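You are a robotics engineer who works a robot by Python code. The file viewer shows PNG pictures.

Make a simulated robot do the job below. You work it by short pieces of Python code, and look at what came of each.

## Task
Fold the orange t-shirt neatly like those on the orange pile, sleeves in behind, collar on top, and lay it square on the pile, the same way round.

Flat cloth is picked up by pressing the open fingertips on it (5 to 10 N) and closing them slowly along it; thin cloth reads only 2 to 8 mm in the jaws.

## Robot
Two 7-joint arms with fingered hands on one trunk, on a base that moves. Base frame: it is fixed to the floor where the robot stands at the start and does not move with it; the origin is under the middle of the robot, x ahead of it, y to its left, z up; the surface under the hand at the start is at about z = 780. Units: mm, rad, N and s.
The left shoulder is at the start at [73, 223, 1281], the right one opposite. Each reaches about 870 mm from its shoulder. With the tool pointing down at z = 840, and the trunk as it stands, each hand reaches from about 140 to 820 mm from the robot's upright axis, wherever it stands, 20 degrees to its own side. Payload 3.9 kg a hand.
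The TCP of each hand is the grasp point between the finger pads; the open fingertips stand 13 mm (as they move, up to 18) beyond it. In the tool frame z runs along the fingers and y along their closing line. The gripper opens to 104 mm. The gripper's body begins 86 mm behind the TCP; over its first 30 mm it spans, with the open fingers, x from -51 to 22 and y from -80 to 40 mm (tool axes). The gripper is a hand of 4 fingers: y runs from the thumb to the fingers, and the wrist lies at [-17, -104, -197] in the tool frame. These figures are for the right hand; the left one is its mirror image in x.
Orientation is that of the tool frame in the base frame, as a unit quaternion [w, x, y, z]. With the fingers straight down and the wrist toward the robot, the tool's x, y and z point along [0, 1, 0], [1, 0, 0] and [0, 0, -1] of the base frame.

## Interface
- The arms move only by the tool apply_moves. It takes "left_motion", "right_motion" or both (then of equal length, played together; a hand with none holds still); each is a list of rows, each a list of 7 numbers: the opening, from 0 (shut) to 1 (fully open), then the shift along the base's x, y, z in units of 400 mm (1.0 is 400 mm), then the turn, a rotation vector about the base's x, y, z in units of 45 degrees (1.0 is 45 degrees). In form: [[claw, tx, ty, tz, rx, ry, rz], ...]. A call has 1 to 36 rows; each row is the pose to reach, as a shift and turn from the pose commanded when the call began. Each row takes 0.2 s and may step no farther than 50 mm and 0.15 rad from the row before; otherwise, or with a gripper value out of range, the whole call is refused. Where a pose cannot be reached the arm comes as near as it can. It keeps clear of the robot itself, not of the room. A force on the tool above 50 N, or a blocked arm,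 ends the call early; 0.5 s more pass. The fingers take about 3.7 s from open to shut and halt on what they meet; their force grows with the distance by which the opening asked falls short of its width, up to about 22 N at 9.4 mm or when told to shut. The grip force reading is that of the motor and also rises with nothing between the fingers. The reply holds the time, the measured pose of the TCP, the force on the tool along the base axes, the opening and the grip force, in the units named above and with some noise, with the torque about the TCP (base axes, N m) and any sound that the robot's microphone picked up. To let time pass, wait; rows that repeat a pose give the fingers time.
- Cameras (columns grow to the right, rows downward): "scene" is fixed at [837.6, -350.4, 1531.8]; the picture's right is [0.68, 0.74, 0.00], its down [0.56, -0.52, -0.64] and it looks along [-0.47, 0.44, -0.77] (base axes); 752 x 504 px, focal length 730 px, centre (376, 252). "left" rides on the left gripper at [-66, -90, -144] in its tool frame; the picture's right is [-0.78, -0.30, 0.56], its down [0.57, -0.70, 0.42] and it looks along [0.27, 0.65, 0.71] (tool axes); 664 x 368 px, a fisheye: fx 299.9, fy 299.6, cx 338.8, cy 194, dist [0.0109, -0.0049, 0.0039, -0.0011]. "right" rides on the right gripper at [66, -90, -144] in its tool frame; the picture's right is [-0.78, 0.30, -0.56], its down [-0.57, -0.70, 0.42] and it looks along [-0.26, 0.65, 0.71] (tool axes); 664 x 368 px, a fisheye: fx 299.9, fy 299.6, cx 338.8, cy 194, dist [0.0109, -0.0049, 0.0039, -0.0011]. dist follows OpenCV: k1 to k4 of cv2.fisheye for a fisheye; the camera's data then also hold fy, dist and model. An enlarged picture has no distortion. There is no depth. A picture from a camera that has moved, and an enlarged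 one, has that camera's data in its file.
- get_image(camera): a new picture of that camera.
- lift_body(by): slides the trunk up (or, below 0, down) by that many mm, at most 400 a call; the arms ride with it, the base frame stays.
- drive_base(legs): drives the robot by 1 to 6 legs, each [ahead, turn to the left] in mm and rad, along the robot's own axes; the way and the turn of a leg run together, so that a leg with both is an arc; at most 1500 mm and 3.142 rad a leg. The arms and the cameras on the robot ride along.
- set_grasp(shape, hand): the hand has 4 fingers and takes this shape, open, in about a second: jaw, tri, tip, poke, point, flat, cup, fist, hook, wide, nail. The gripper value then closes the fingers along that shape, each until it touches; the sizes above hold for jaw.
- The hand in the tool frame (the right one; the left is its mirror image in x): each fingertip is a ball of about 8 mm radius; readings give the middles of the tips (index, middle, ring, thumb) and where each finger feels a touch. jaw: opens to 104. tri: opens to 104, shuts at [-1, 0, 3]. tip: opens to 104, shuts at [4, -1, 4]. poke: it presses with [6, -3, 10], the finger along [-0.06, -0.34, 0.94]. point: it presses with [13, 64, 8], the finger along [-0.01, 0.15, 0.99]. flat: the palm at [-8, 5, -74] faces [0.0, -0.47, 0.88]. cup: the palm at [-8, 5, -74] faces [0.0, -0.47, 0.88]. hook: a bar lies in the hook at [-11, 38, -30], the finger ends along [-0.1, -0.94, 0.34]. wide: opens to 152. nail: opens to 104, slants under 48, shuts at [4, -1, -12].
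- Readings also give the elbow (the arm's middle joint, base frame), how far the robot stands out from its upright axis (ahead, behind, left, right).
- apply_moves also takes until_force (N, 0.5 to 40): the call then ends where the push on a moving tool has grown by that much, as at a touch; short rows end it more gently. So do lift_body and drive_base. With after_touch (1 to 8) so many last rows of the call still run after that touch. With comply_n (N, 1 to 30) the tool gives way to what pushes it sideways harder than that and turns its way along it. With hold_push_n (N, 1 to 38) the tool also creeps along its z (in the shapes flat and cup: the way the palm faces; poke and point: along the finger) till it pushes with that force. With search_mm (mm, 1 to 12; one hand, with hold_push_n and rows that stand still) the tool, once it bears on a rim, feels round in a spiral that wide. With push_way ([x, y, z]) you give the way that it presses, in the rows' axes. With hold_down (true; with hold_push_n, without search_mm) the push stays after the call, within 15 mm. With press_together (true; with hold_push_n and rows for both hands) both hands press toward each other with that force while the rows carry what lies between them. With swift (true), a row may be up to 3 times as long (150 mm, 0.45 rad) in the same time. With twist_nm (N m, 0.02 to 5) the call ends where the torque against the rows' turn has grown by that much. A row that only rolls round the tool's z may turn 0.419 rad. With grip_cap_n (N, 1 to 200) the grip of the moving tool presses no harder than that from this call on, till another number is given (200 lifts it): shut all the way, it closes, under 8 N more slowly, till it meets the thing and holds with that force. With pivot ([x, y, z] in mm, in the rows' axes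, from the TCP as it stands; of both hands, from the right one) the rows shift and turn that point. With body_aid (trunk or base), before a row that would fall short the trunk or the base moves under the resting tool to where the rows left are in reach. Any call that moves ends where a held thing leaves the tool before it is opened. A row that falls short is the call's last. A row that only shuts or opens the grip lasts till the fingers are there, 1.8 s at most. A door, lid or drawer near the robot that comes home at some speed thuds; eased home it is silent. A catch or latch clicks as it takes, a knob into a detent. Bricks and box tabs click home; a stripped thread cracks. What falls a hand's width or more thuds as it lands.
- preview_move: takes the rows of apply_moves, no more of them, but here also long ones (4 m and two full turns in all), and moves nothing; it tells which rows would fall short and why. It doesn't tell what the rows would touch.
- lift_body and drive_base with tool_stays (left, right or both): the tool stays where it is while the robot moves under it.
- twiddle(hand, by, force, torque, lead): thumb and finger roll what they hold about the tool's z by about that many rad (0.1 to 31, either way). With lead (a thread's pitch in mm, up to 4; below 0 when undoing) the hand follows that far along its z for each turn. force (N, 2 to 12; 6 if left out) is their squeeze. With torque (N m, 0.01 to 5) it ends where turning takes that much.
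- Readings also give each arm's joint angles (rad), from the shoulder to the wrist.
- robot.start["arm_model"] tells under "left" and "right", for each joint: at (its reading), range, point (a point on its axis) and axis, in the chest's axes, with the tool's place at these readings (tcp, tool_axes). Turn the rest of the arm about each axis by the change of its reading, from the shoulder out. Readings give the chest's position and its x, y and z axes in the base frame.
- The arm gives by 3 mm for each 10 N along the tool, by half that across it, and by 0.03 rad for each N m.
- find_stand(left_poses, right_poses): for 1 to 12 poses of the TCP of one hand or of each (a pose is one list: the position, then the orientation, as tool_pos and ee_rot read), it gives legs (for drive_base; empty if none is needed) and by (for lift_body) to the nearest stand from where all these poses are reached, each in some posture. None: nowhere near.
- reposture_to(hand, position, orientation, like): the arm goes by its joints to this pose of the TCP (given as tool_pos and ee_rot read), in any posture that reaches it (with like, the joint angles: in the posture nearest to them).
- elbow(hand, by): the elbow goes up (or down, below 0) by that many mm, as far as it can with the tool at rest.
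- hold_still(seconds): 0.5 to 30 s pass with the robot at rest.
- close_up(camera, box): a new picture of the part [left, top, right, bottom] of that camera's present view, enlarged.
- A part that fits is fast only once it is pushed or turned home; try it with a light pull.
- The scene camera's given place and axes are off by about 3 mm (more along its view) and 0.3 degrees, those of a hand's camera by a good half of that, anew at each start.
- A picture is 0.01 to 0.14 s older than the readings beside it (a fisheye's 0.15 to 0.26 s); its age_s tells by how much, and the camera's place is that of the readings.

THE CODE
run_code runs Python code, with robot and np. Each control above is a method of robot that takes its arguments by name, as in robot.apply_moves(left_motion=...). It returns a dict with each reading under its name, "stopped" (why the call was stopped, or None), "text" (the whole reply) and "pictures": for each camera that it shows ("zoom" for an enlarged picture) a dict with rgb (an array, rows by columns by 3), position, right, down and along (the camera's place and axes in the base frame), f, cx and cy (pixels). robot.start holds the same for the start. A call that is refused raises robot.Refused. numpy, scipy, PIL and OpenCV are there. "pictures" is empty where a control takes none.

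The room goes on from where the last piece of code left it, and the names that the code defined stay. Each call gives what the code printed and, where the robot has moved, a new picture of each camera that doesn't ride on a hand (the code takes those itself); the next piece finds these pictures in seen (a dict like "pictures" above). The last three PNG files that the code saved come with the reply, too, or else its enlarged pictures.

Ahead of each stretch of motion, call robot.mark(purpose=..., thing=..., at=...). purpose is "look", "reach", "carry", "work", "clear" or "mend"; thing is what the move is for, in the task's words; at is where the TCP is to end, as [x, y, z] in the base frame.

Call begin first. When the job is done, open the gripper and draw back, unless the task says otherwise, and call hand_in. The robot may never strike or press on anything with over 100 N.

Request:
begin()

```text
The code runs in /workdir/runs/start0.
time_s: 0.0
left_tool_pos: [427.3, 104.5, 1095.1]
left_ee_rot: [0.002, 0.707, 0.708, 0.004]
left_wrist_force: [0.0, 0.0, 0.0]
left_ft_torque: [0.0, 0.0, 0.0]
left_gripper_width: 103.6
left_grip_force: 0.0
left_shape: jaw
left_fingertips: [[-12.3, 60.1, 3.1], [10.8, 60.2, 3.9], [34.8, 60.0, 0.4], [0.3, -59.7, 1.3]]
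left_joint angles: [0.157, -0.105, -0.55, 2.419, -0.401, -2.005, 0.321]
left_elbow: [139.0, 175.1, 1002.2]
right_tool_pos: [531.4, -290.1, 1046.4]
right_ee_rot: [-0.001, 0.706, 0.708, 0.003]
right_wrist_force: [0.0, 0.0, 0.0]
right_ft_torque: [0.0, 0.0, 0.0]
right_gripper_width: 103.6
right_grip_force: 0.1
right_shape: jaw
right_fingertips: [[12.3, 58.7, 2.8], [-10.7, 60.2, 4.2], [-34.5, 58.9, -0.4], [-0.1, -59.3, 0.5]]
right_joint angles: [0.166, 0.487, -0.031, 2.204, 0.389, -1.648, 0.346]
right_elbow: [150.0, -355.0, 1034.0]
trunk travel left (down, up): [-734.0, 206.0]
robot x, y, heading: [-1.5, 0.1, -0.001]
stands out: [610.0, 240.0, 280.0, 430.0]
chest position: [0.2, 0.1, 1280.9]
chest axes: [[1.0, 0.0, -0.0001], [0.0, 1.0, 0.0001], [0.0001, -0.0001, 1.0]]
at 0 s; pictures: scene
```

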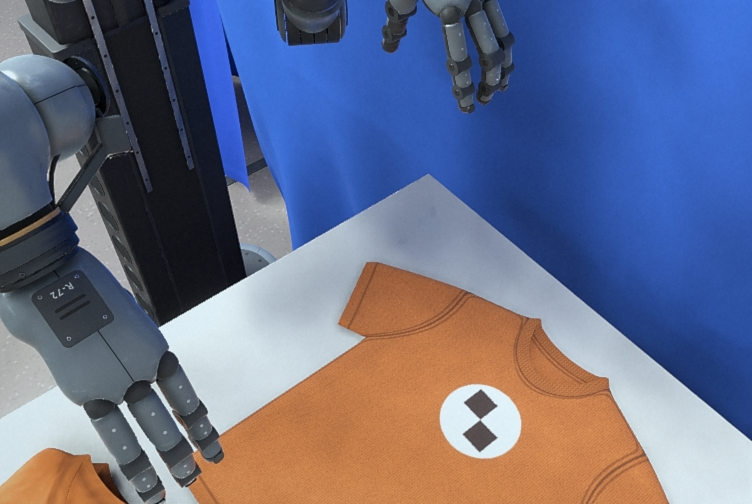

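```python
from PIL import Image
import json
print(robot.start.keys())
def save(p,name,scale=1):
    im=Image.fromarray(p['rgb'])
    if scale!=1: im=im.resize((int(im.width*scale),int(im.height*scale)),Image.LANCZOS)
    im.save(name)
P0={}
for c in ['scene','left','right']:
    r=robot.get_image(camera=c)
    p=r['pictures'][c]; P0[c]=p
    print(c,{k:v for k,v in p.items() if k!='rgb'})
    save(p,c+'.png',2)
print(robot.start['arm_model'])
```

```text
dict_keys(['stopped', 'text', 'time_s', 'left_tool_pos', 'left_ee_rot', 'left_wrist_force', 'left_ft_torque', 'left_gripper_width', 'left_grip_force', 'left_shape', 'left_fingertips', 'left_joint angles', 'left_elbow', 'right_tool_pos', 'right_ee_rot', 'right_wrist_force', 'right_ft_torque', 'right_gripper_width', 'right_grip_force', 'right_shape', 'right_fingertips', 'right_joint angles', 'right_elbow', 'trunk travel left (down, up)', 'robot x, y, heading', 'stands out', 'chest position', 'chest axes', 'pictures', 'arm_model'])
scene {'position': array([ 837.6, -350.4, 1531.8]), 'right': array([0.677 , 0.7359, 0.    ]), 'down': array([ 0.5635, -0.5184, -0.6433]), 'along': array([-0.4734,  0.4355, -0.7657]), 'f': 730.4, 'cx': 376.0, 'cy': 252.0, 'age_s': 0.136}
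left {'position': array([ 336.5,   38.2, 1237.6]), 'right': array([-0.2893, -0.7756, -0.5611]), 'down': array([-0.6998,  0.5713, -0.4289]), 'along': array([ 0.6532,  0.2685, -0.708 ]), 'f': 299.9, 'cx': 338.8, 'cy': 194.0, 'fy': 299.6, 'dist': array([ 0.0109, -0.0049,  0.0039, -0.0011]), 'model': 'fisheye', 'age_s': 0.199}
right {'position': array([ 440.7, -225.5, 1189.7]), 'right': array([ 0.2973, -0.7779,  0.5537]), 'down': array([-0.6984, -0.5726, -0.4294]), 'along': array([ 0.6511, -0.2591, -0.7135]), 'f': 299.9, 'cx': 338.8, 'cy': 194.0, 'fy': 299.6, 'dist': array([ 0.0109, -0.0049,  0.0039, -0.0011]), 'model': 'fisheye', 'age_s': 0.181}
{'left': {'at': [0.15743, -0.10542, -0.54926, 2.41955, -0.40108, -2.00486, 0.32132], 'range': [[-1.15192, 2.96706], [-0.40143, 2.56563], [-2.56563, 2.56563], [0.03491, 2.51327], [-2.86234, 2.86234], [-2.00713, 2.00713], [-3.00197, 3.00197]], 'point': [[69.8, 153.6, 0.1], [73.0, 223.1, 0.3], [85.6, 213.7, -85.0], [138.9, 175.0, -278.7], [206.4, 129.1, -200.6], [320.8, 121.0, 10.1], [354.3, 121.1, -33.5]], 'axis': [[0.0, -0.9554, -0.2954], [0.9876, -0.0463, 0.1499], [-0.1442, 0.1087, 0.9836], [-0.5683, -0.8228, 0.0076], [-0.4272, 0.2872, -0.8573], [-0.2487, -0.949, -0.1939], [-0.609, -0.0024, 0.7931]], 'slides': [False, False, False, False, False, False, False], 'tcp': [427.0, 104.7, -185.5], 'tool_axes': [[-0.0019, 1.0, 0.0016], [1.0, 0.0019, 0.0091], [0.0091, 0.0016, -1.0]]}, 'right': {'at': [0.16616, 0.48677, -0.03142, 2.20348, 0.38973, -1.64846, 0.34592], 'range': [[-1.15192, 2.96706], [-0.40143, 2.56563], [-2.56563, 2.56563], [0.03491, 2.51327], [-2.86234, 2.86234], [-2.00713, 2.00713], [-3.00197, 3.00197]], 'point': [[69.8, -153.4, 0.1], [73.2, -222.9, 0.4], [87.3, -263.1, -75.2], [149.6, -354.7, -247.2], [247.2, -327.9, -196.8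], [426.1, -307.9, -38.3], [459.3, -307.6, -82.1]], 'axis': [[0.0, -0.9553, 0.2956], [-0.9862, -0.0489, -0.1581], [0.1626, -0.4639, -0.8708], [0.0003, -0.8825, 0.4702], [0.6996, 0.3362, 0.6306], [0.2718, -0.9413, 0.2003], [0.6047, 0.0051, -0.7965]], 'slides': [False, False, False, False, False, False, False], 'tcp': [531.2, -289.9, -234.4], 'tool_axes': [[-0.0019, 1.0, 0.005], [1.0, 0.0018, 0.0036], [0.0036, 0.005, -1.0]]}}
at 0 s; pictures: scene.png, left.png, right.png
```

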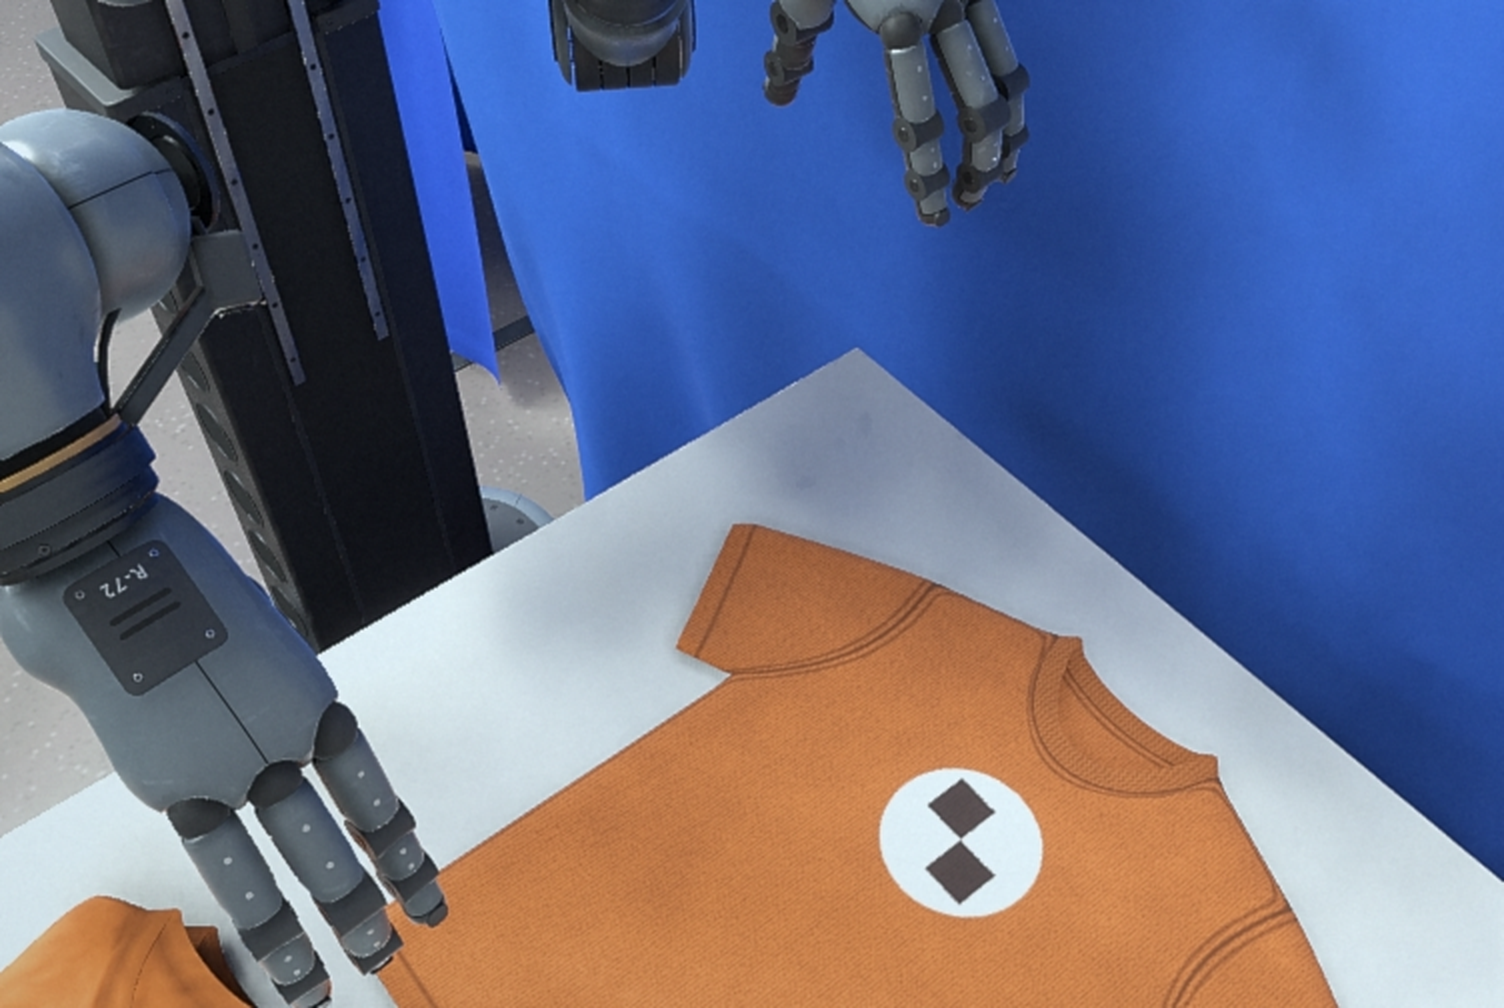

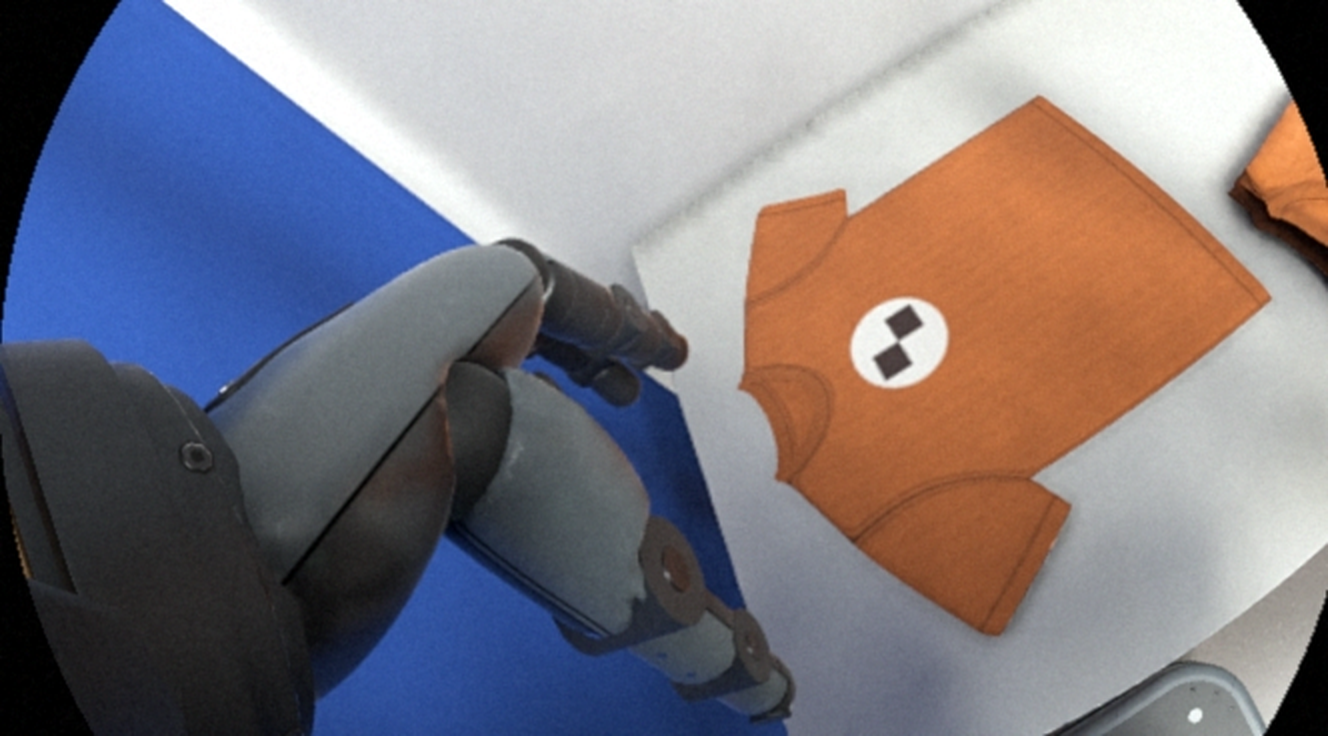

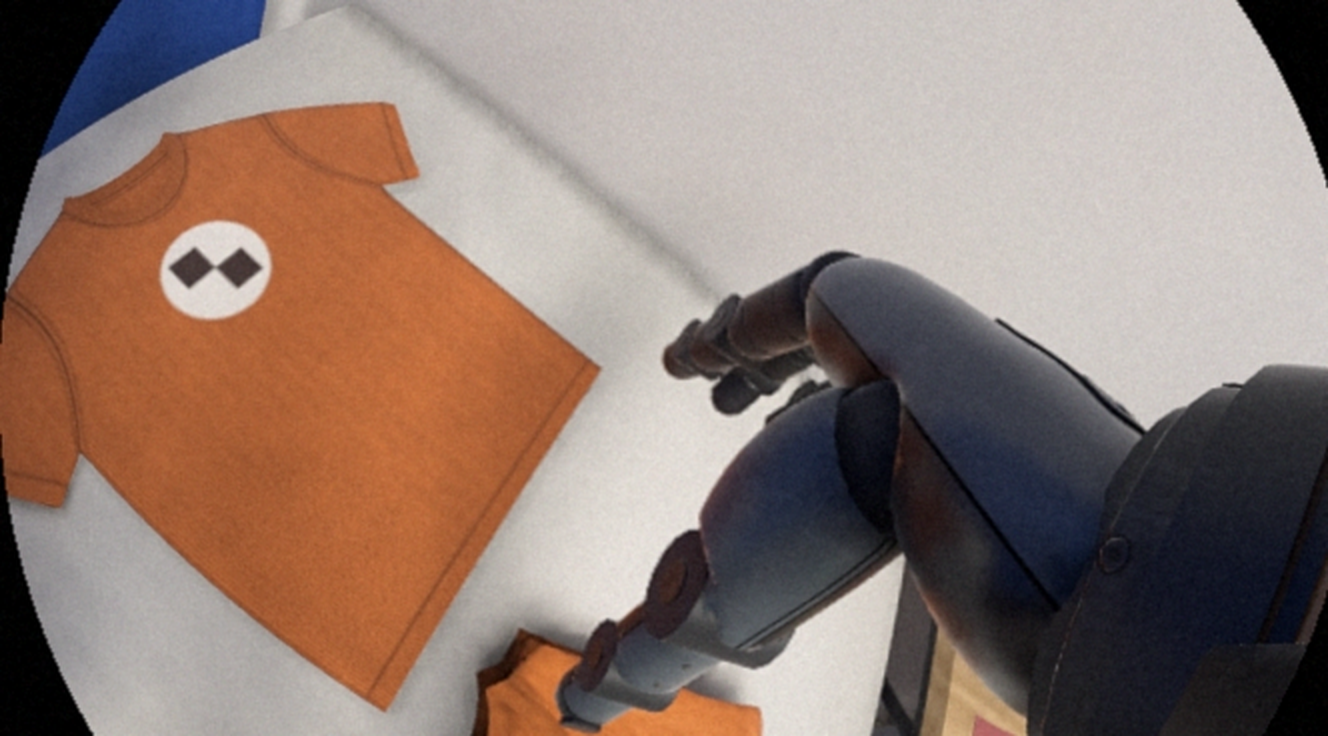

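```python
import cv2
from PIL import ImageDraw
def proj(p,X):
    X=np.asarray(X,float); d=X-p['position']
    x=d@p['right']; y=d@p['down']; z=d@p['along']
    if p.get('model')=='fisheye':
        r=np.hypot(x,y); th=np.arctan2(r,z); k=p['dist']
        td=th*(1+k[0]*th**2+k[1]*th**4+k[2]*th**6+k[3]*th**8)
        s=td/np.maximum(r,1e-9)
        u=p['cx']+p['f']*x*s; v=p['cy']+p['fy']*y*s
        bad=th>1.4
    else:
        u=p['cx']+p['f']*x/z; v=p['cy']+p['f']*y/z; bad=z<=0
    u=np.where(bad,-1e4,u); v=np.where(bad,-1e4,v)
    return np.stack([u,v],-1)
def ray(p,u,v):
    if p.get('model')=='fisheye':
        a=(u-p['cx'])/p['f']; b=(v-p['cy'])/p['fy']; td=np.hypot(a,b); th=td; k=p['dist']
        for i in range(20): th=td/(1+k[0]*th**2+k[1]*th**4+k[2]*th**6+k[3]*th**8)
        s=np.sin(th)/max(td,1e-9); d=a*s*p['right']+b*s*p['down']+np.cos(th)*p['along']
    else:
        d=(u-p['cx'])/p['f']*p['right']+(v-p['cy'])/p['f']*p['down']+p['along']
    return d/np.linalg.norm(d)
def hit(p,u,v,z=780):
    d=ray(p,u,v); return p['position']+d*(z-p['position'][2])/d[2]
def tri(obs):
    A=np.zeros((3,3));b=np.zeros(3)
    for p,u,v in obs:
        d=ray(p,u,v);M=np.eye(3)-np.outer(d,d);A+=M;b+=M@p['position']
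    X=np.linalg.solve(A,b)
    return X,[float(np.linalg.norm(np.cross(X-p['position'],ray(p,u,v)))) for p,u,v in obs]
def ortho(p,name=None,z=780,xr=(150,1000),yr=(-750,500),s=1.0,grid=50):
    # image: up=+x, left=+y
    xs=np.arange(xr[1],xr[0],-1/s); ys=np.arange(yr[1],yr[0],-1/s)
    X=np.stack([*np.meshgrid(xs,ys,indexing='ij'),np.full((len(xs),len(ys)),z)],-1)
    uv=proj(p,X).astype(np.float32)
    im=cv2.remap(p['rgb'],uv[...,0],uv[...,1],cv2.INTER_CUBIC)
    if name:
        I=Image.fromarray(im); D=ImageDraw.Draw(I,'RGBA')
        for x in range(int(np.ceil(xr[0]/grid))*grid,xr[1],grid):
            r=(xr[1]-x)*s; D.line([(0,r),(I.width,r)],fill=(0,255,0,90 if x%100==0 else 40)); D.text((2,r-11),str(x),fill=(255,0,0,255))
        for y in range(int(np.ceil(yr[0]/grid))*grid,yr[1],grid):
            c=(yr[1]-y)*s; D.line([(c,0),(c,I.height)],fill=(0,255,0,90 if y%100==0 else 40)); D.text((c+2,2),str(y),fill=(255,0,0,255))
        I.save(name)
    return im
for c in P0: ortho(P0[c],'o_'+c+'.png',s=1.1)
```

```text
at 0 s; pictures: o_scene.png, o_left.png, o_right.png
```

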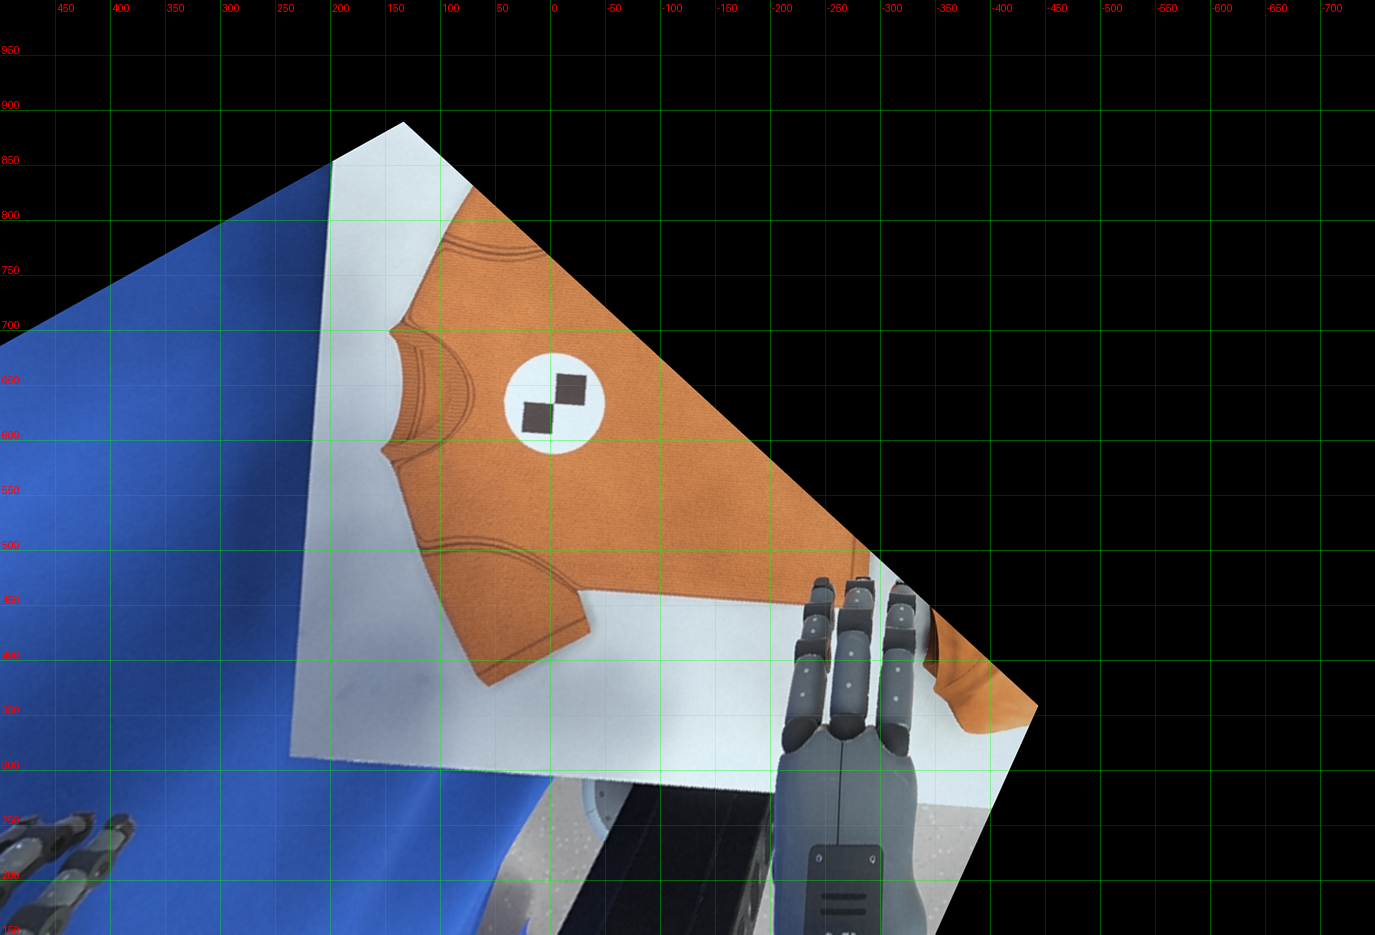

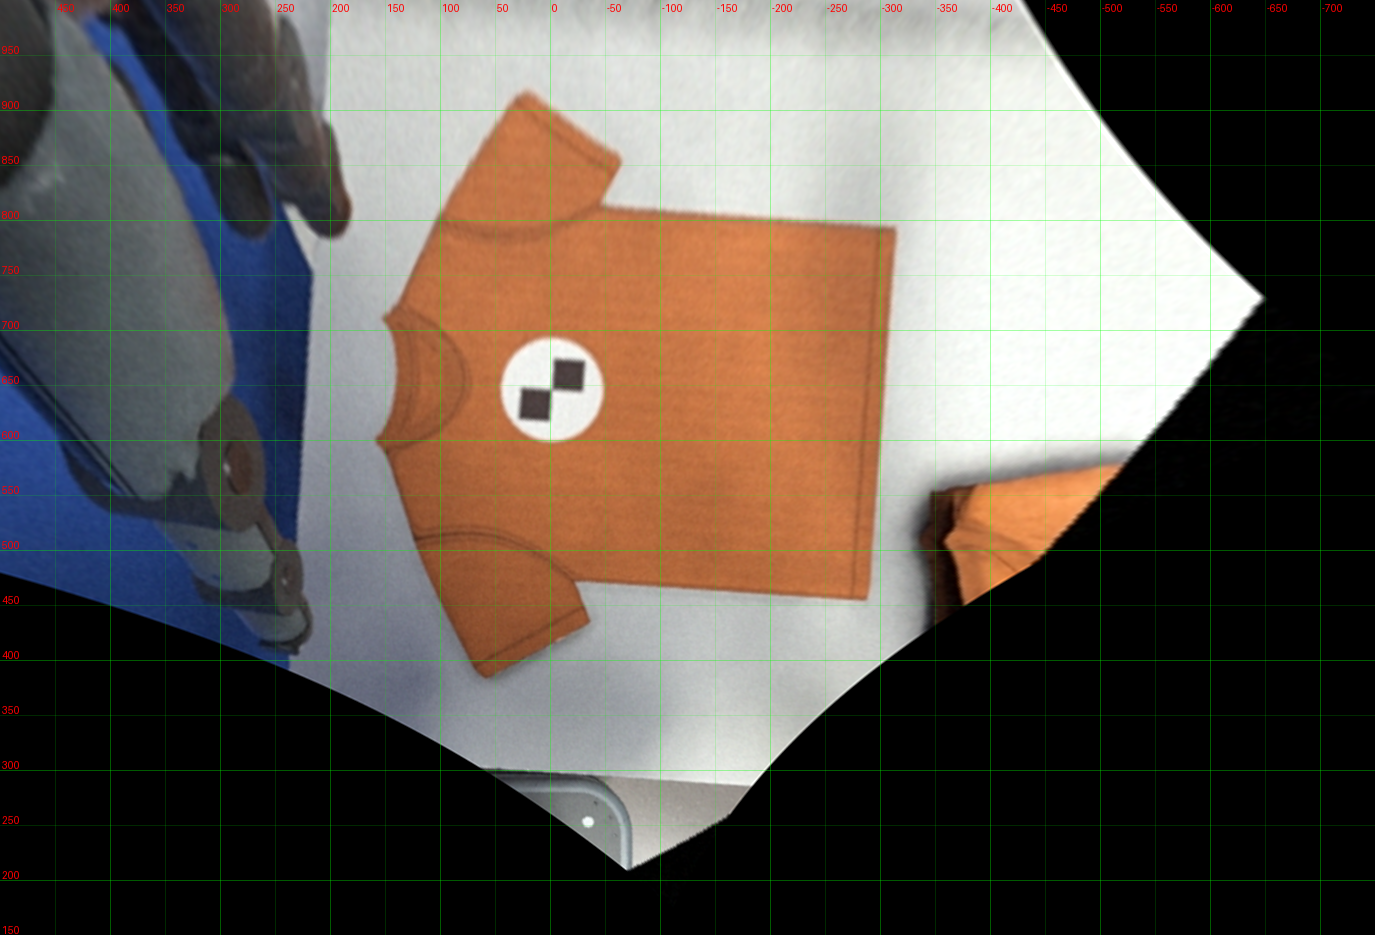

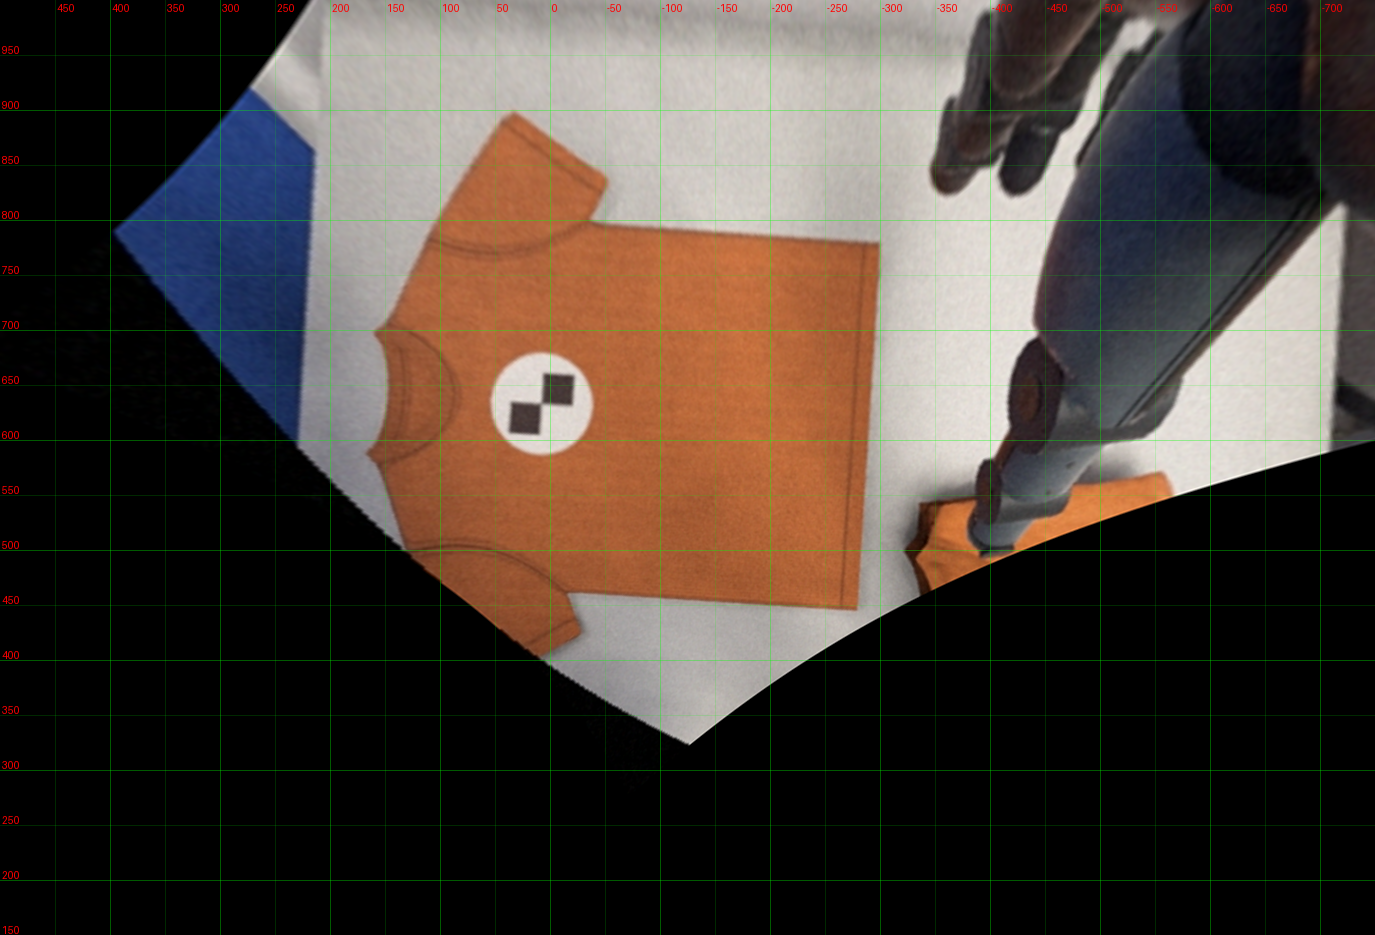

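```python
def zoom(cam,box,name):
    r=robot.close_up(camera=cam,box=box); p=r['pictures']['zoom']; save(p,name); print({k:(v if k!='rgb' else v.shape) for k,v in p.items()}); return p
z1=zoom('scene',[0,404,150,504],'z1.png')
z2=zoom('left',[564,20,664,170],'z2.png')
z3=zoom('right',[220,280,400,368],'z3.png')
```

```text
{'position': array([ 837.6, -350.4, 1531.8]), 'right': array([0.677 , 0.7359, 0.    ]), 'down': array([ 0.5635, -0.5184, -0.6433]), 'along': array([-0.4734,  0.4355, -0.7657]), 'f': 3661.7, 'cx': 1885.0, 'cy': -759.4, 'age_s': 0.136, 'rgb': (504, 752, 3)}
{'position': array([ 336.5,   38.2, 1237.6]), 'right': array([-0.2893, -0.7756, -0.5611]), 'down': array([-0.6998,  0.5713, -0.4289]), 'along': array([ 0.6532,  0.2685, -0.708 ]), 'f': 324.7, 'cx': -32.4, 'cy': 696.1, 'age_s': 0.199, 'rgb': (664, 664, 3)}
{'position': array([ 440.7, -225.5, 1189.7]), 'right': array([ 0.2973, -0.7779,  0.5537]), 'down': array([-0.6984, -0.5726, -0.4294]), 'along': array([ 0.6511, -0.2591, -0.7135]), 'f': 938.2, 'cx': 445.0, 'cy': -133.2, 'age_s': 0.181, 'rgb': (664, 664, 3)}
at 0 s; pictures: z1.png, z2.png, z3.png
```

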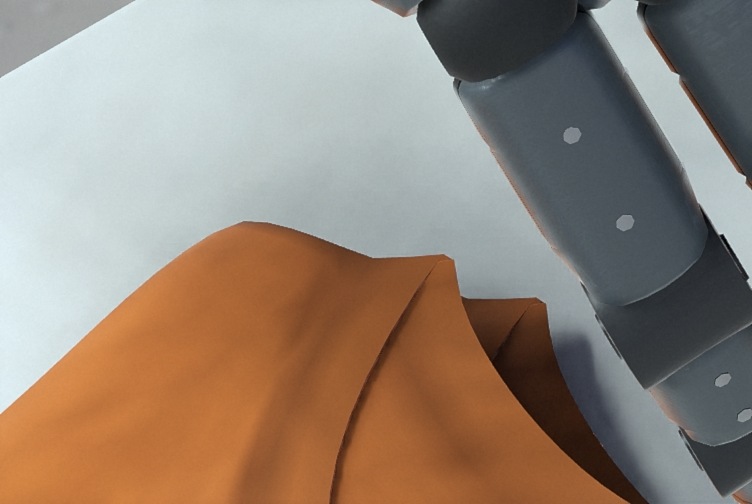

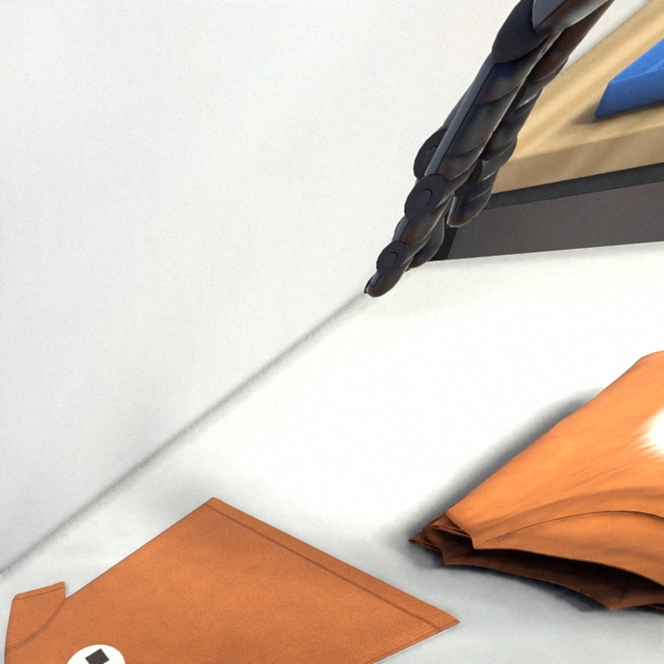

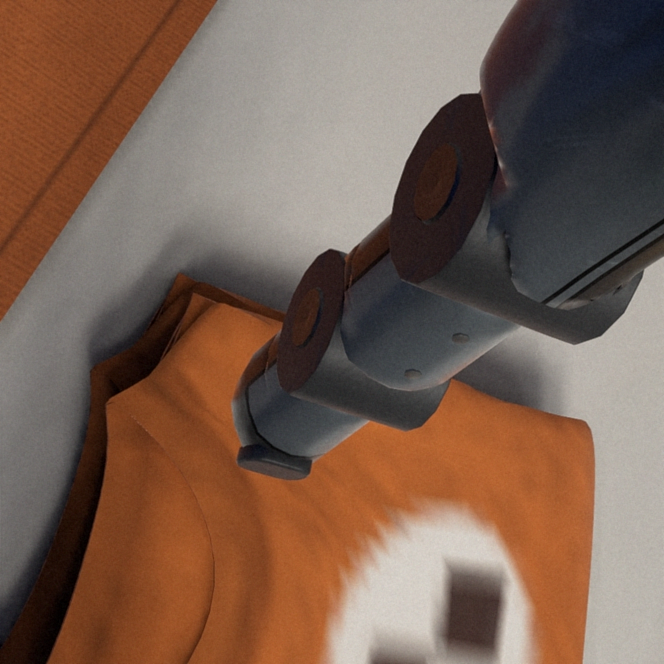

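```python
z4=zoom('scene',[490,300,640,410],'z4.png')
z5=zoom('scene',[320,250,470,360],'z5.png')
```

```text
{'position': array([ 837.6, -350.4, 1531.8]), 'right': array([0.677 , 0.7359, 0.    ]), 'down': array([ 0.5635, -0.5184, -0.6433]), 'along': array([-0.4734,  0.4355, -0.7657]), 'f': 3346.5, 'cx': -490.0, 'cy': -219.9, 'age_s': 0.136, 'rgb': (504, 752, 3)}
{'position': array([ 837.6, -350.4, 1531.8]), 'right': array([0.677 , 0.7359, 0.    ]), 'down': array([ 0.5635, -0.5184, -0.6433]), 'along': array([-0.4734,  0.4355, -0.7657]), 'f': 3346.5, 'cx': 288.9, 'cy': 9.2, 'age_s': 0.136, 'rgb': (504, 752, 3)}
at 0 s; pictures: z4.png, z5.png
```

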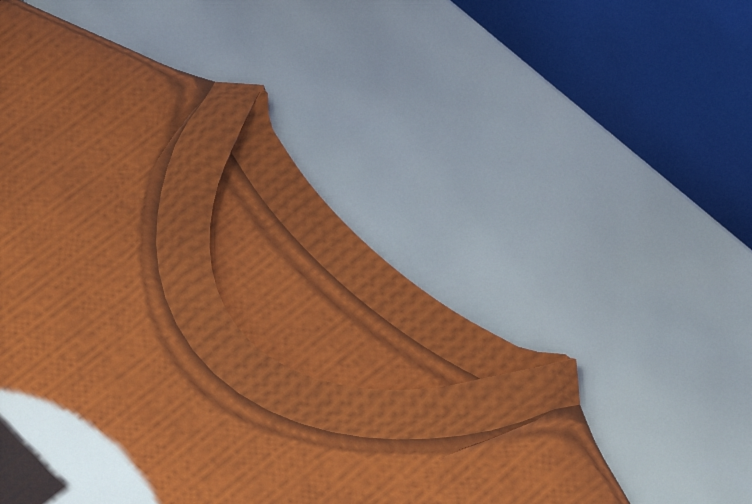

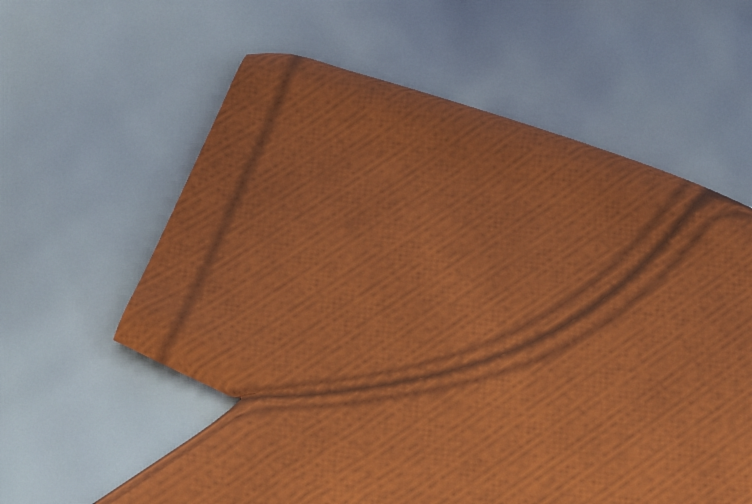

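```python
z6=zoom('right',[190,340,440,368],'z6.png')
ortho(z6,'o6.png',z=810,xr=(250,700),yr=(-700,-200),s=2)
z7=zoom('left',[640,0,664,250],'z7.png')
```

```text
{'position': array([ 440.7, -225.5, 1189.7]), 'right': array([ 0.2973, -0.7779,  0.5537]), 'down': array([-0.6984, -0.5726, -0.4294]), 'along': array([ 0.6511, -0.2591, -0.7135]), 'f': 654.7, 'cx': 403.8, 'cy': -78.0, 'age_s': 0.181, 'rgb': (664, 664, 3)}
{'position': array([ 336.5,   38.2, 1237.6]), 'right': array([-0.2893, -0.7756, -0.5611]), 'down': array([-0.6998,  0.5713, -0.4289]), 'along': array([ 0.6532,  0.2685, -0.708 ]), 'f': 268.9, 'cx': 87.2, 'cy': 576.5, 'age_s': 0.199, 'rgb': (664, 664, 3)}
at 0 s; pictures: z6.png, o6.png, z7.png
```

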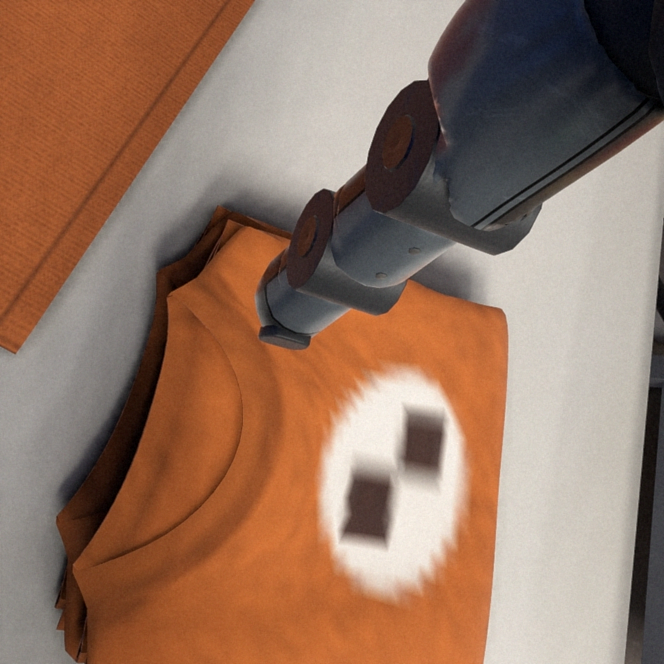

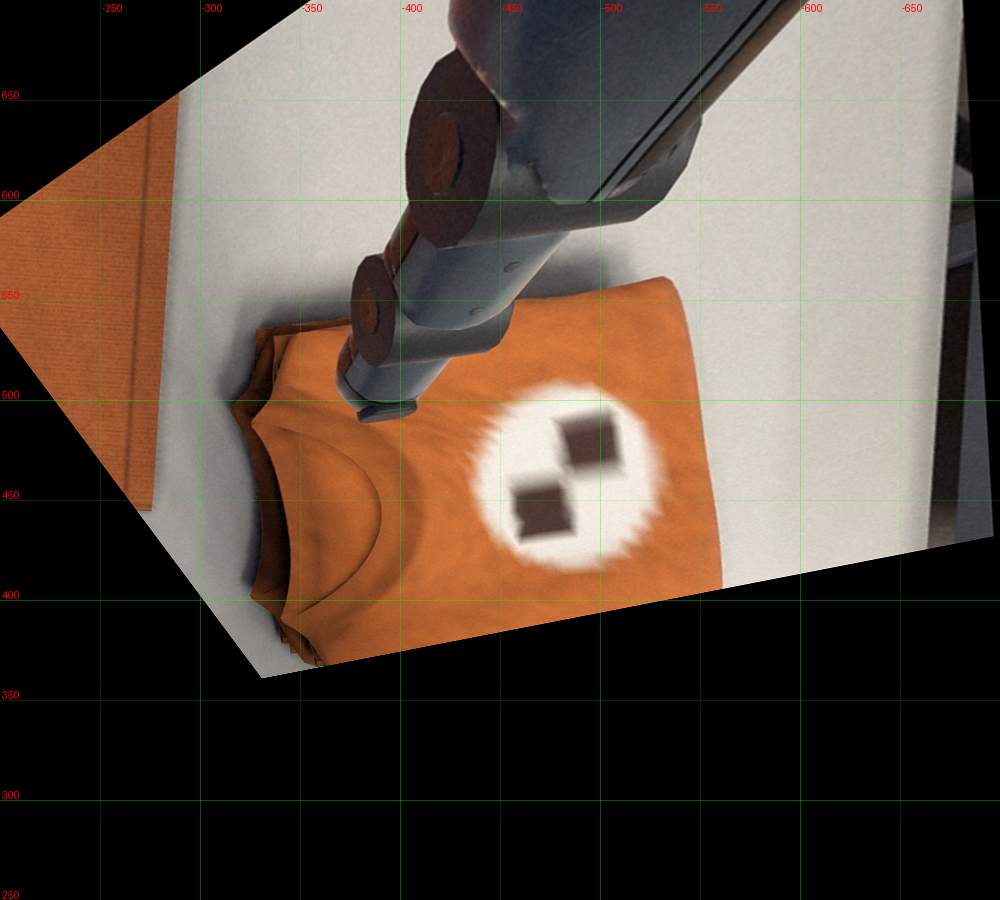

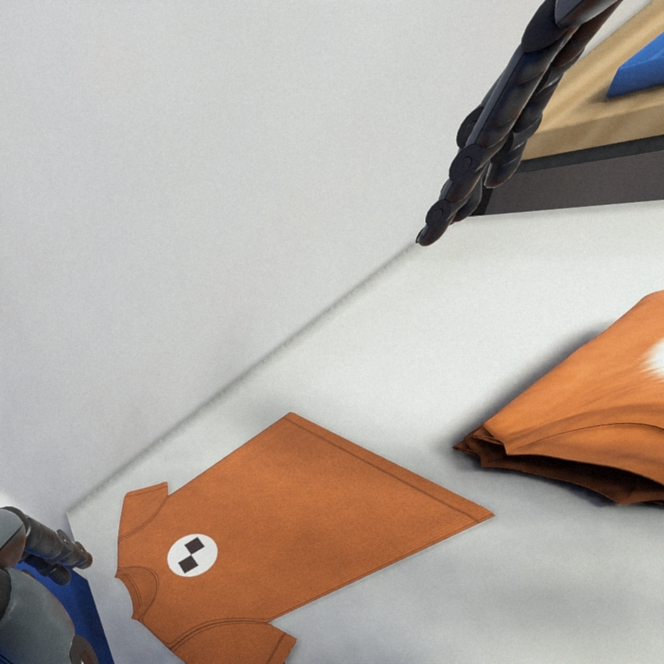

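```python
z8=zoom('right',[165,315,225,365],'z8.png')
z9=zoom('right',[0,215,60,275],'z9.png')
z10=zoom('left',[480,235,560,325],'z10.png')
```

```text
{'position': array([ 440.7, -225.5, 1189.7]), 'right': array([ 0.2973, -0.7779,  0.5537]), 'down': array([-0.6984, -0.5726, -0.4294]), 'along': array([ 0.6511, -0.2591, -0.7135]), 'f': 2050.0, 'cx': 1529.3, 'cy': -882.1, 'age_s': 0.181, 'rgb': (664, 664, 3)}
{'position': array([ 440.7, -225.5, 1189.7]), 'right': array([ 0.2973, -0.7779,  0.5537]), 'down': array([-0.6984, -0.5726, -0.4294]), 'along': array([ 0.6511, -0.2591, -0.7135]), 'f': 324.7, 'cx': 696.2, 'cy': -32.5, 'age_s': 0.181, 'rgb': (664, 664, 3)}
{'position': array([ 336.5,   38.2, 1237.6]), 'right': array([-0.2893, -0.7756, -0.5611]), 'down': array([-0.6998,  0.5713, -0.4289]), 'along': array([ 0.6532,  0.2685, -0.708 ]), 'f': 1407.4, 'cx': -719.5, 'cy': -182.5, 'age_s': 0.199, 'rgb': (664, 664, 3)}
at 0 s; pictures: z8.png, z9.png, z10.png
```

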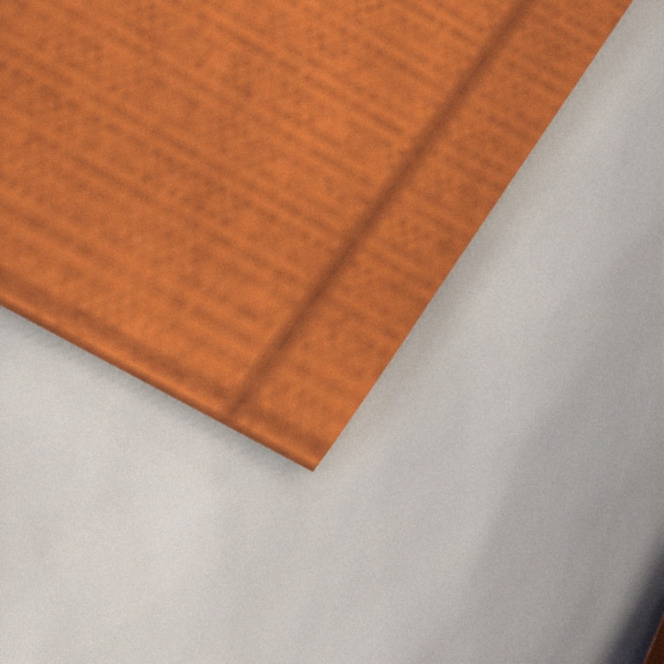

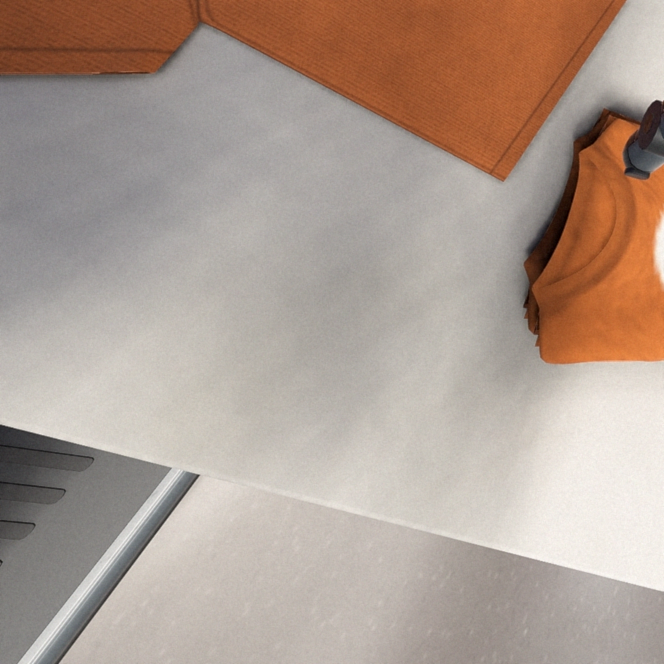

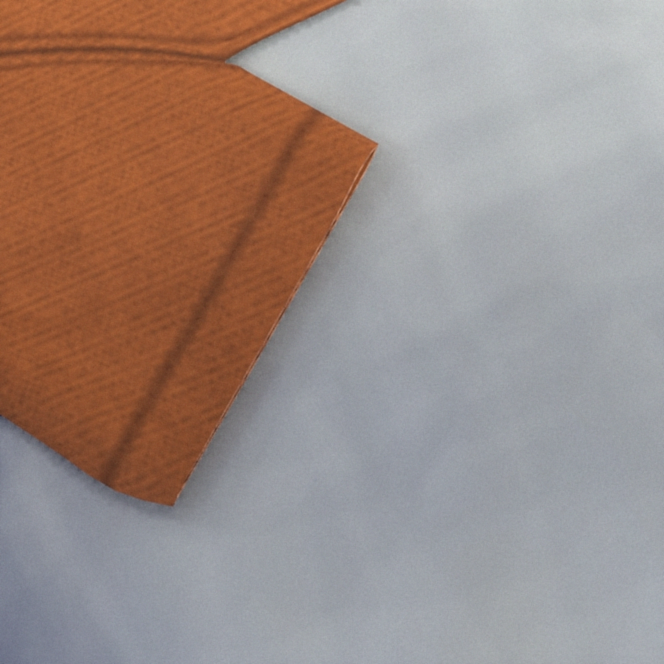

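```python
np.set_printoptions(precision=1,suppress=True)
print('pile top near collar',tri([(z1,447,257),(z6,75,568)]))
print('pile low near collar',tri([(z1,541,300),(z6,57,518)]))
print('pile top far collar',tri([(z2,475,548),(z6,168,293)]))
print('pile low far corner',tri([(z2,408,540),(z6,219,206)]))
S,L,R=P0['scene'],P0['left'],P0['right']
pts={'logo':[(S,961/2,840/2),(L,898/2,343/2),(R,216/2,268/2)],
'collar near':[(S,1080/2,638/2),(L,779/2,480/2),(R,66/2,199/2)],
'collar far':[(S,1215/2,757/2),(L,739/2,386/2),(R,165/2,133/2)],
'pit near':[(S,731/2,675/2),(L,1032/2,477/2),(R,80/2,455/2)],
'sleeve near low':[(S,677/2,648/2),(L,1071/2,507/2),(R,62/2,506/2)],
'hem near':[(L,1271/2,298/2),(R,386/2,711/2)],
'hem far':[(L,1039/2,96/2),(R,600/2,369/2)],
'pit far':[(L,847/2,217/2),(R,384/2,186/2)],
'sleeve far top':[(L,760/2,208/2),(R,393/2,103/2)],
'sleeve far low':[(L,845/2,189/2),(R,419/2,177/2)]}
for k,o in pts.items():
    X,e=tri(o); print(k,X,np.array(e),[hit(*a,z=783)[:2] for a in o])
ortho(z9,'o9.png',z=815,xr=(250,700),yr=(-600,-200),s=2)
```

```text
pile top near collar (array([ 388. , -346.6,  800.9]), [2.239886375664554, 2.239886375664572])
pile low near collar (array([ 397.6, -336. ,  779.5]), [2.6743588474892444, 2.67435884748934])
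pile top far collar (array([ 489.4, -320.6,  824.5]), [1.9884337464173125, 1.9884337464173003])
pile low far corner (array([ 541.8, -331.5,  797.3]), [3.0193460194384754, 3.0193460194383803])
logo [634.6  -0.7 785.6] [5.  4.2 5.4] [array([635.2,  -4.9]), array([641.3,  -0.2]), array([631.7,   4.3])]
collar near [590.3 154.9 785.2] [4.4 2.5 5.7] [array([592.7, 151.9]), array([594.3, 155.2]), array([587.2, 161.7])]
collar far [698.5 146.8 788. ] [5.6 4.8 6.6] [array([700. , 143.9]), array([708.8, 149.4]), array([696.2, 155.2])]
pit near [465.  -23.4 786. ] [4.1 3.8 6. ] [array([466.2, -26.1]), array([469.8, -23.5]), array([460. , -18.6])]
sleeve near low [429.4 -35.1 786.5] [3.5 2.6 3.9] [array([428.8, -37.4]), array([432.7, -34.9]), array([426.2, -30.6])]
hem near [ 448.3 -276.7  795.8] [2.3 2.3] [array([ 453.8, -284.8]), array([ 446.4, -279.3])]
hem far [ 764.7 -295.4  800.9] [3.4 3.4] [array([ 787.1, -309.9]), array([ 775.1, -299.1])]
pit far [794.9 -42.4 792.5] [3.9 3.9] [array([810.4, -43.9]), array([798.2, -40. ])]
sleeve far top [883.9  24.4 800.1] [4.7 4.7] [array([913.1,  24.4]), array([896.1,  32.3])]
sleeve far low [821.5 -61.  801.2] [4.5 4.5] [array([848.8, -65.1]), array([833. , -55.5])]
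at 0 s; pictures: o9.png
```

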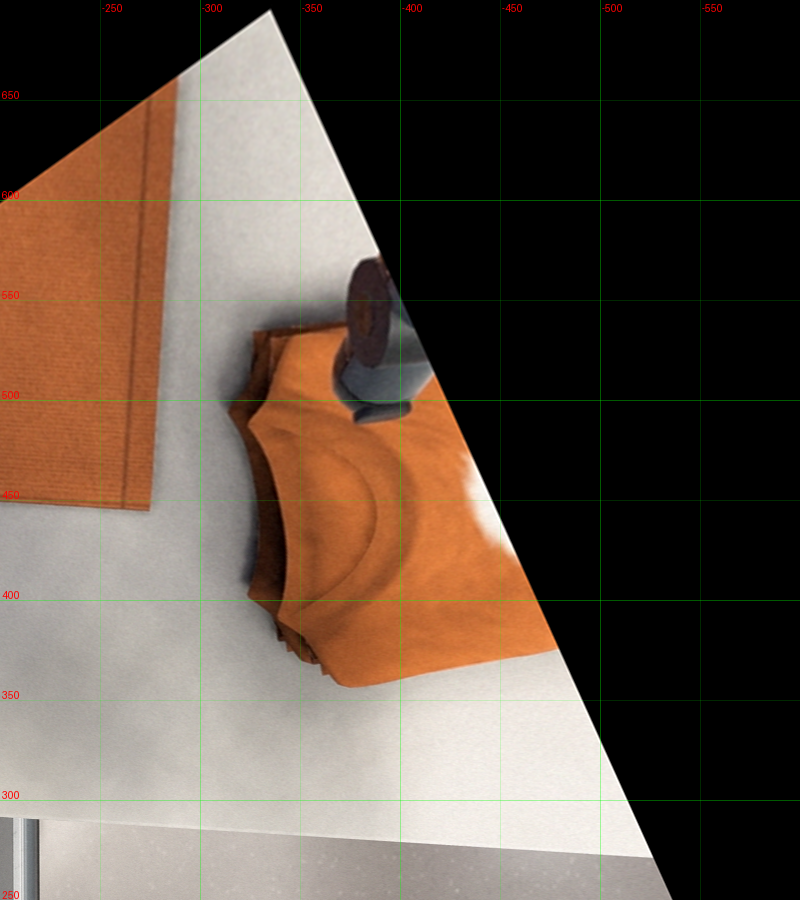

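```python
from scipy.optimize import least_squares
from scipy.spatial.transform import Rotation as Rot
pts['sleeve near top']=[(S,733/2,526/2),(L,992/2,637/2)]
pts['shoulder near']=[(S,941/2,587/2),(L,853/2,541/2),(R,7/2,293/2)]
pts['shoulder far']=[(S,1291/2,908/2),(L,748/2,304/2),(R,266/2,114/2)]
names=list(pts); cams=[S,L,R]
def adj(p,d):
    q=dict(p); M=np.stack([p['right'],p['down'],p['along']],1); M2=M@Rot.from_rotvec(d[3:6]).as_matrix()
    q['position']=p['position']+M@d[:3]; q['right'],q['down'],q['along']=M2.T; return q
def res(x):
    cs=[adj(c,x[6*i:6*i+6]) for i,c in enumerate(cams)]; z=x[18]; r=[]
    for j,n in enumerate(names):
        X=[x[19+2*j],x[20+2*j],z]
        for p,u,v in pts[n]:
            i=[k for k in range(3) if cams[k] is p][0]
            r+=list((proj(cs[i],X)-[u,v])/0.8)
    for i in range(3): r+=list(x[6*i:6*i+3]/3)+list(x[6*i+3:6*i+6]/(0.004 if i==0 else 0.006))
    r.append((z-784)/5)
    return np.array(r)
x0=np.r_[np.zeros(18),784,np.concatenate([hit(*pts[n][0])[:2] for n in names])]
sol=least_squares(res,x0,x_scale=np.r_[np.tile([1,1,1,.002,.002,.002],3),np.ones(len(x0)-18)]); x=sol.x
print('cost',sol.cost,'z',x[18]); CAL={c:x[6*i:6*i+6] for i,c in enumerate(['scene','left','right'])}
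for c in CAL: print(c,CAL[c][:3],CAL[c][3:]*1000)
Q={n:x[19+2*j:21+2*j] for j,n in enumerate(names)}
top=(Q['collar near']+Q['collar far'])/2; hem=(Q['hem near']+Q['hem far'])/2
U=(hem-top)/np.linalg.norm(hem-top); V=np.array([-U[1],U[0]])
print(top,hem,U*100,V*100,np.degrees(np.arctan2(V[1],V[0])))
for n in names: print(n,Q[n],'u,v',np.array([(Q[n]-top)@U,(Q[n]-top)@V]))
a=lambda p,c: adj(p,CAL[c])
print('pile top near collar',tri([(a(z1,'scene'),447,257),(a(z6,'right'),75,568)]))
print('pile low near collar',tri([(a(z1,'scene'),541,300),(a(z6,'right'),57,518)]))
print('pile top far collar',tri([(a(z2,'left'),475,548),(a(z6,'right'),168,293)]))
print('pile low far corner',tri([(a(z2,'left'),408,540),(a(z6,'right'),219,206)]))
```

```text
cost 18.620248175025893 z 783.7977508060011
scene [ 0.9 -1.4 -0. ] [3.9 2.  0.1]
left [ 1.5  0.8 -0.5] [-8.9  0.6  2.4]
right [ 0.9 -0.7  1.1] [-1.9  4.3  1.1]
[644.4 153.9] [ 612.6 -291.5] [ -7.1 -99.7] [99.7 -7.1] -4.084741917388729
logo [633.7   1. ] u,v [153.3   0.2]
collar near [590.  157.6] u,v [  0.1 -54.5]
collar far [698.8 150.1] u,v [-0.1 54.5]
pit near [463.6 -21.1] u,v [ 187.4 -167.9]
sleeve near low [427.7 -32.5] u,v [ 201.4 -202.9]
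hem near [ 448.5 -280.9] u,v [ 447.6 -164.5]
hem far [ 776.7 -302.2] u,v [445.4 164.5]
pit far [800.4 -42.1] u,v [184.4 169.6]
sleeve far top [898.8  27.9] u,v [107.5 262.7]
sleeve far low [835.5 -59.8] u,v [199.5 205.9]
sleeve near top [378.   61.9] u,v [ 110.7 -259.1]
shoulder near [503.7 123.5] u,v [  40.3 -138.2]
shoulder far [783.2 101.6] u,v [ 42.2 142.2]
pile top near collar (array([ 391.9, -343.1,  813.1]), [0.8396088103383943, 0.8396088103383734])
pile low near collar (array([ 401.3, -332.8,  792.1]), [1.052900502879161, 1.0529005028791982])
pile top far collar (array([ 491. , -326.5,  811.9]), [0.12451836875959542, 0.12451836875966625])
pile low far corner (array([ 545.2, -338.4,  782.5]), [0.9035315873330508, 0.903531587332943])
at 0 s; pictures: none, as the robot has not moved
```

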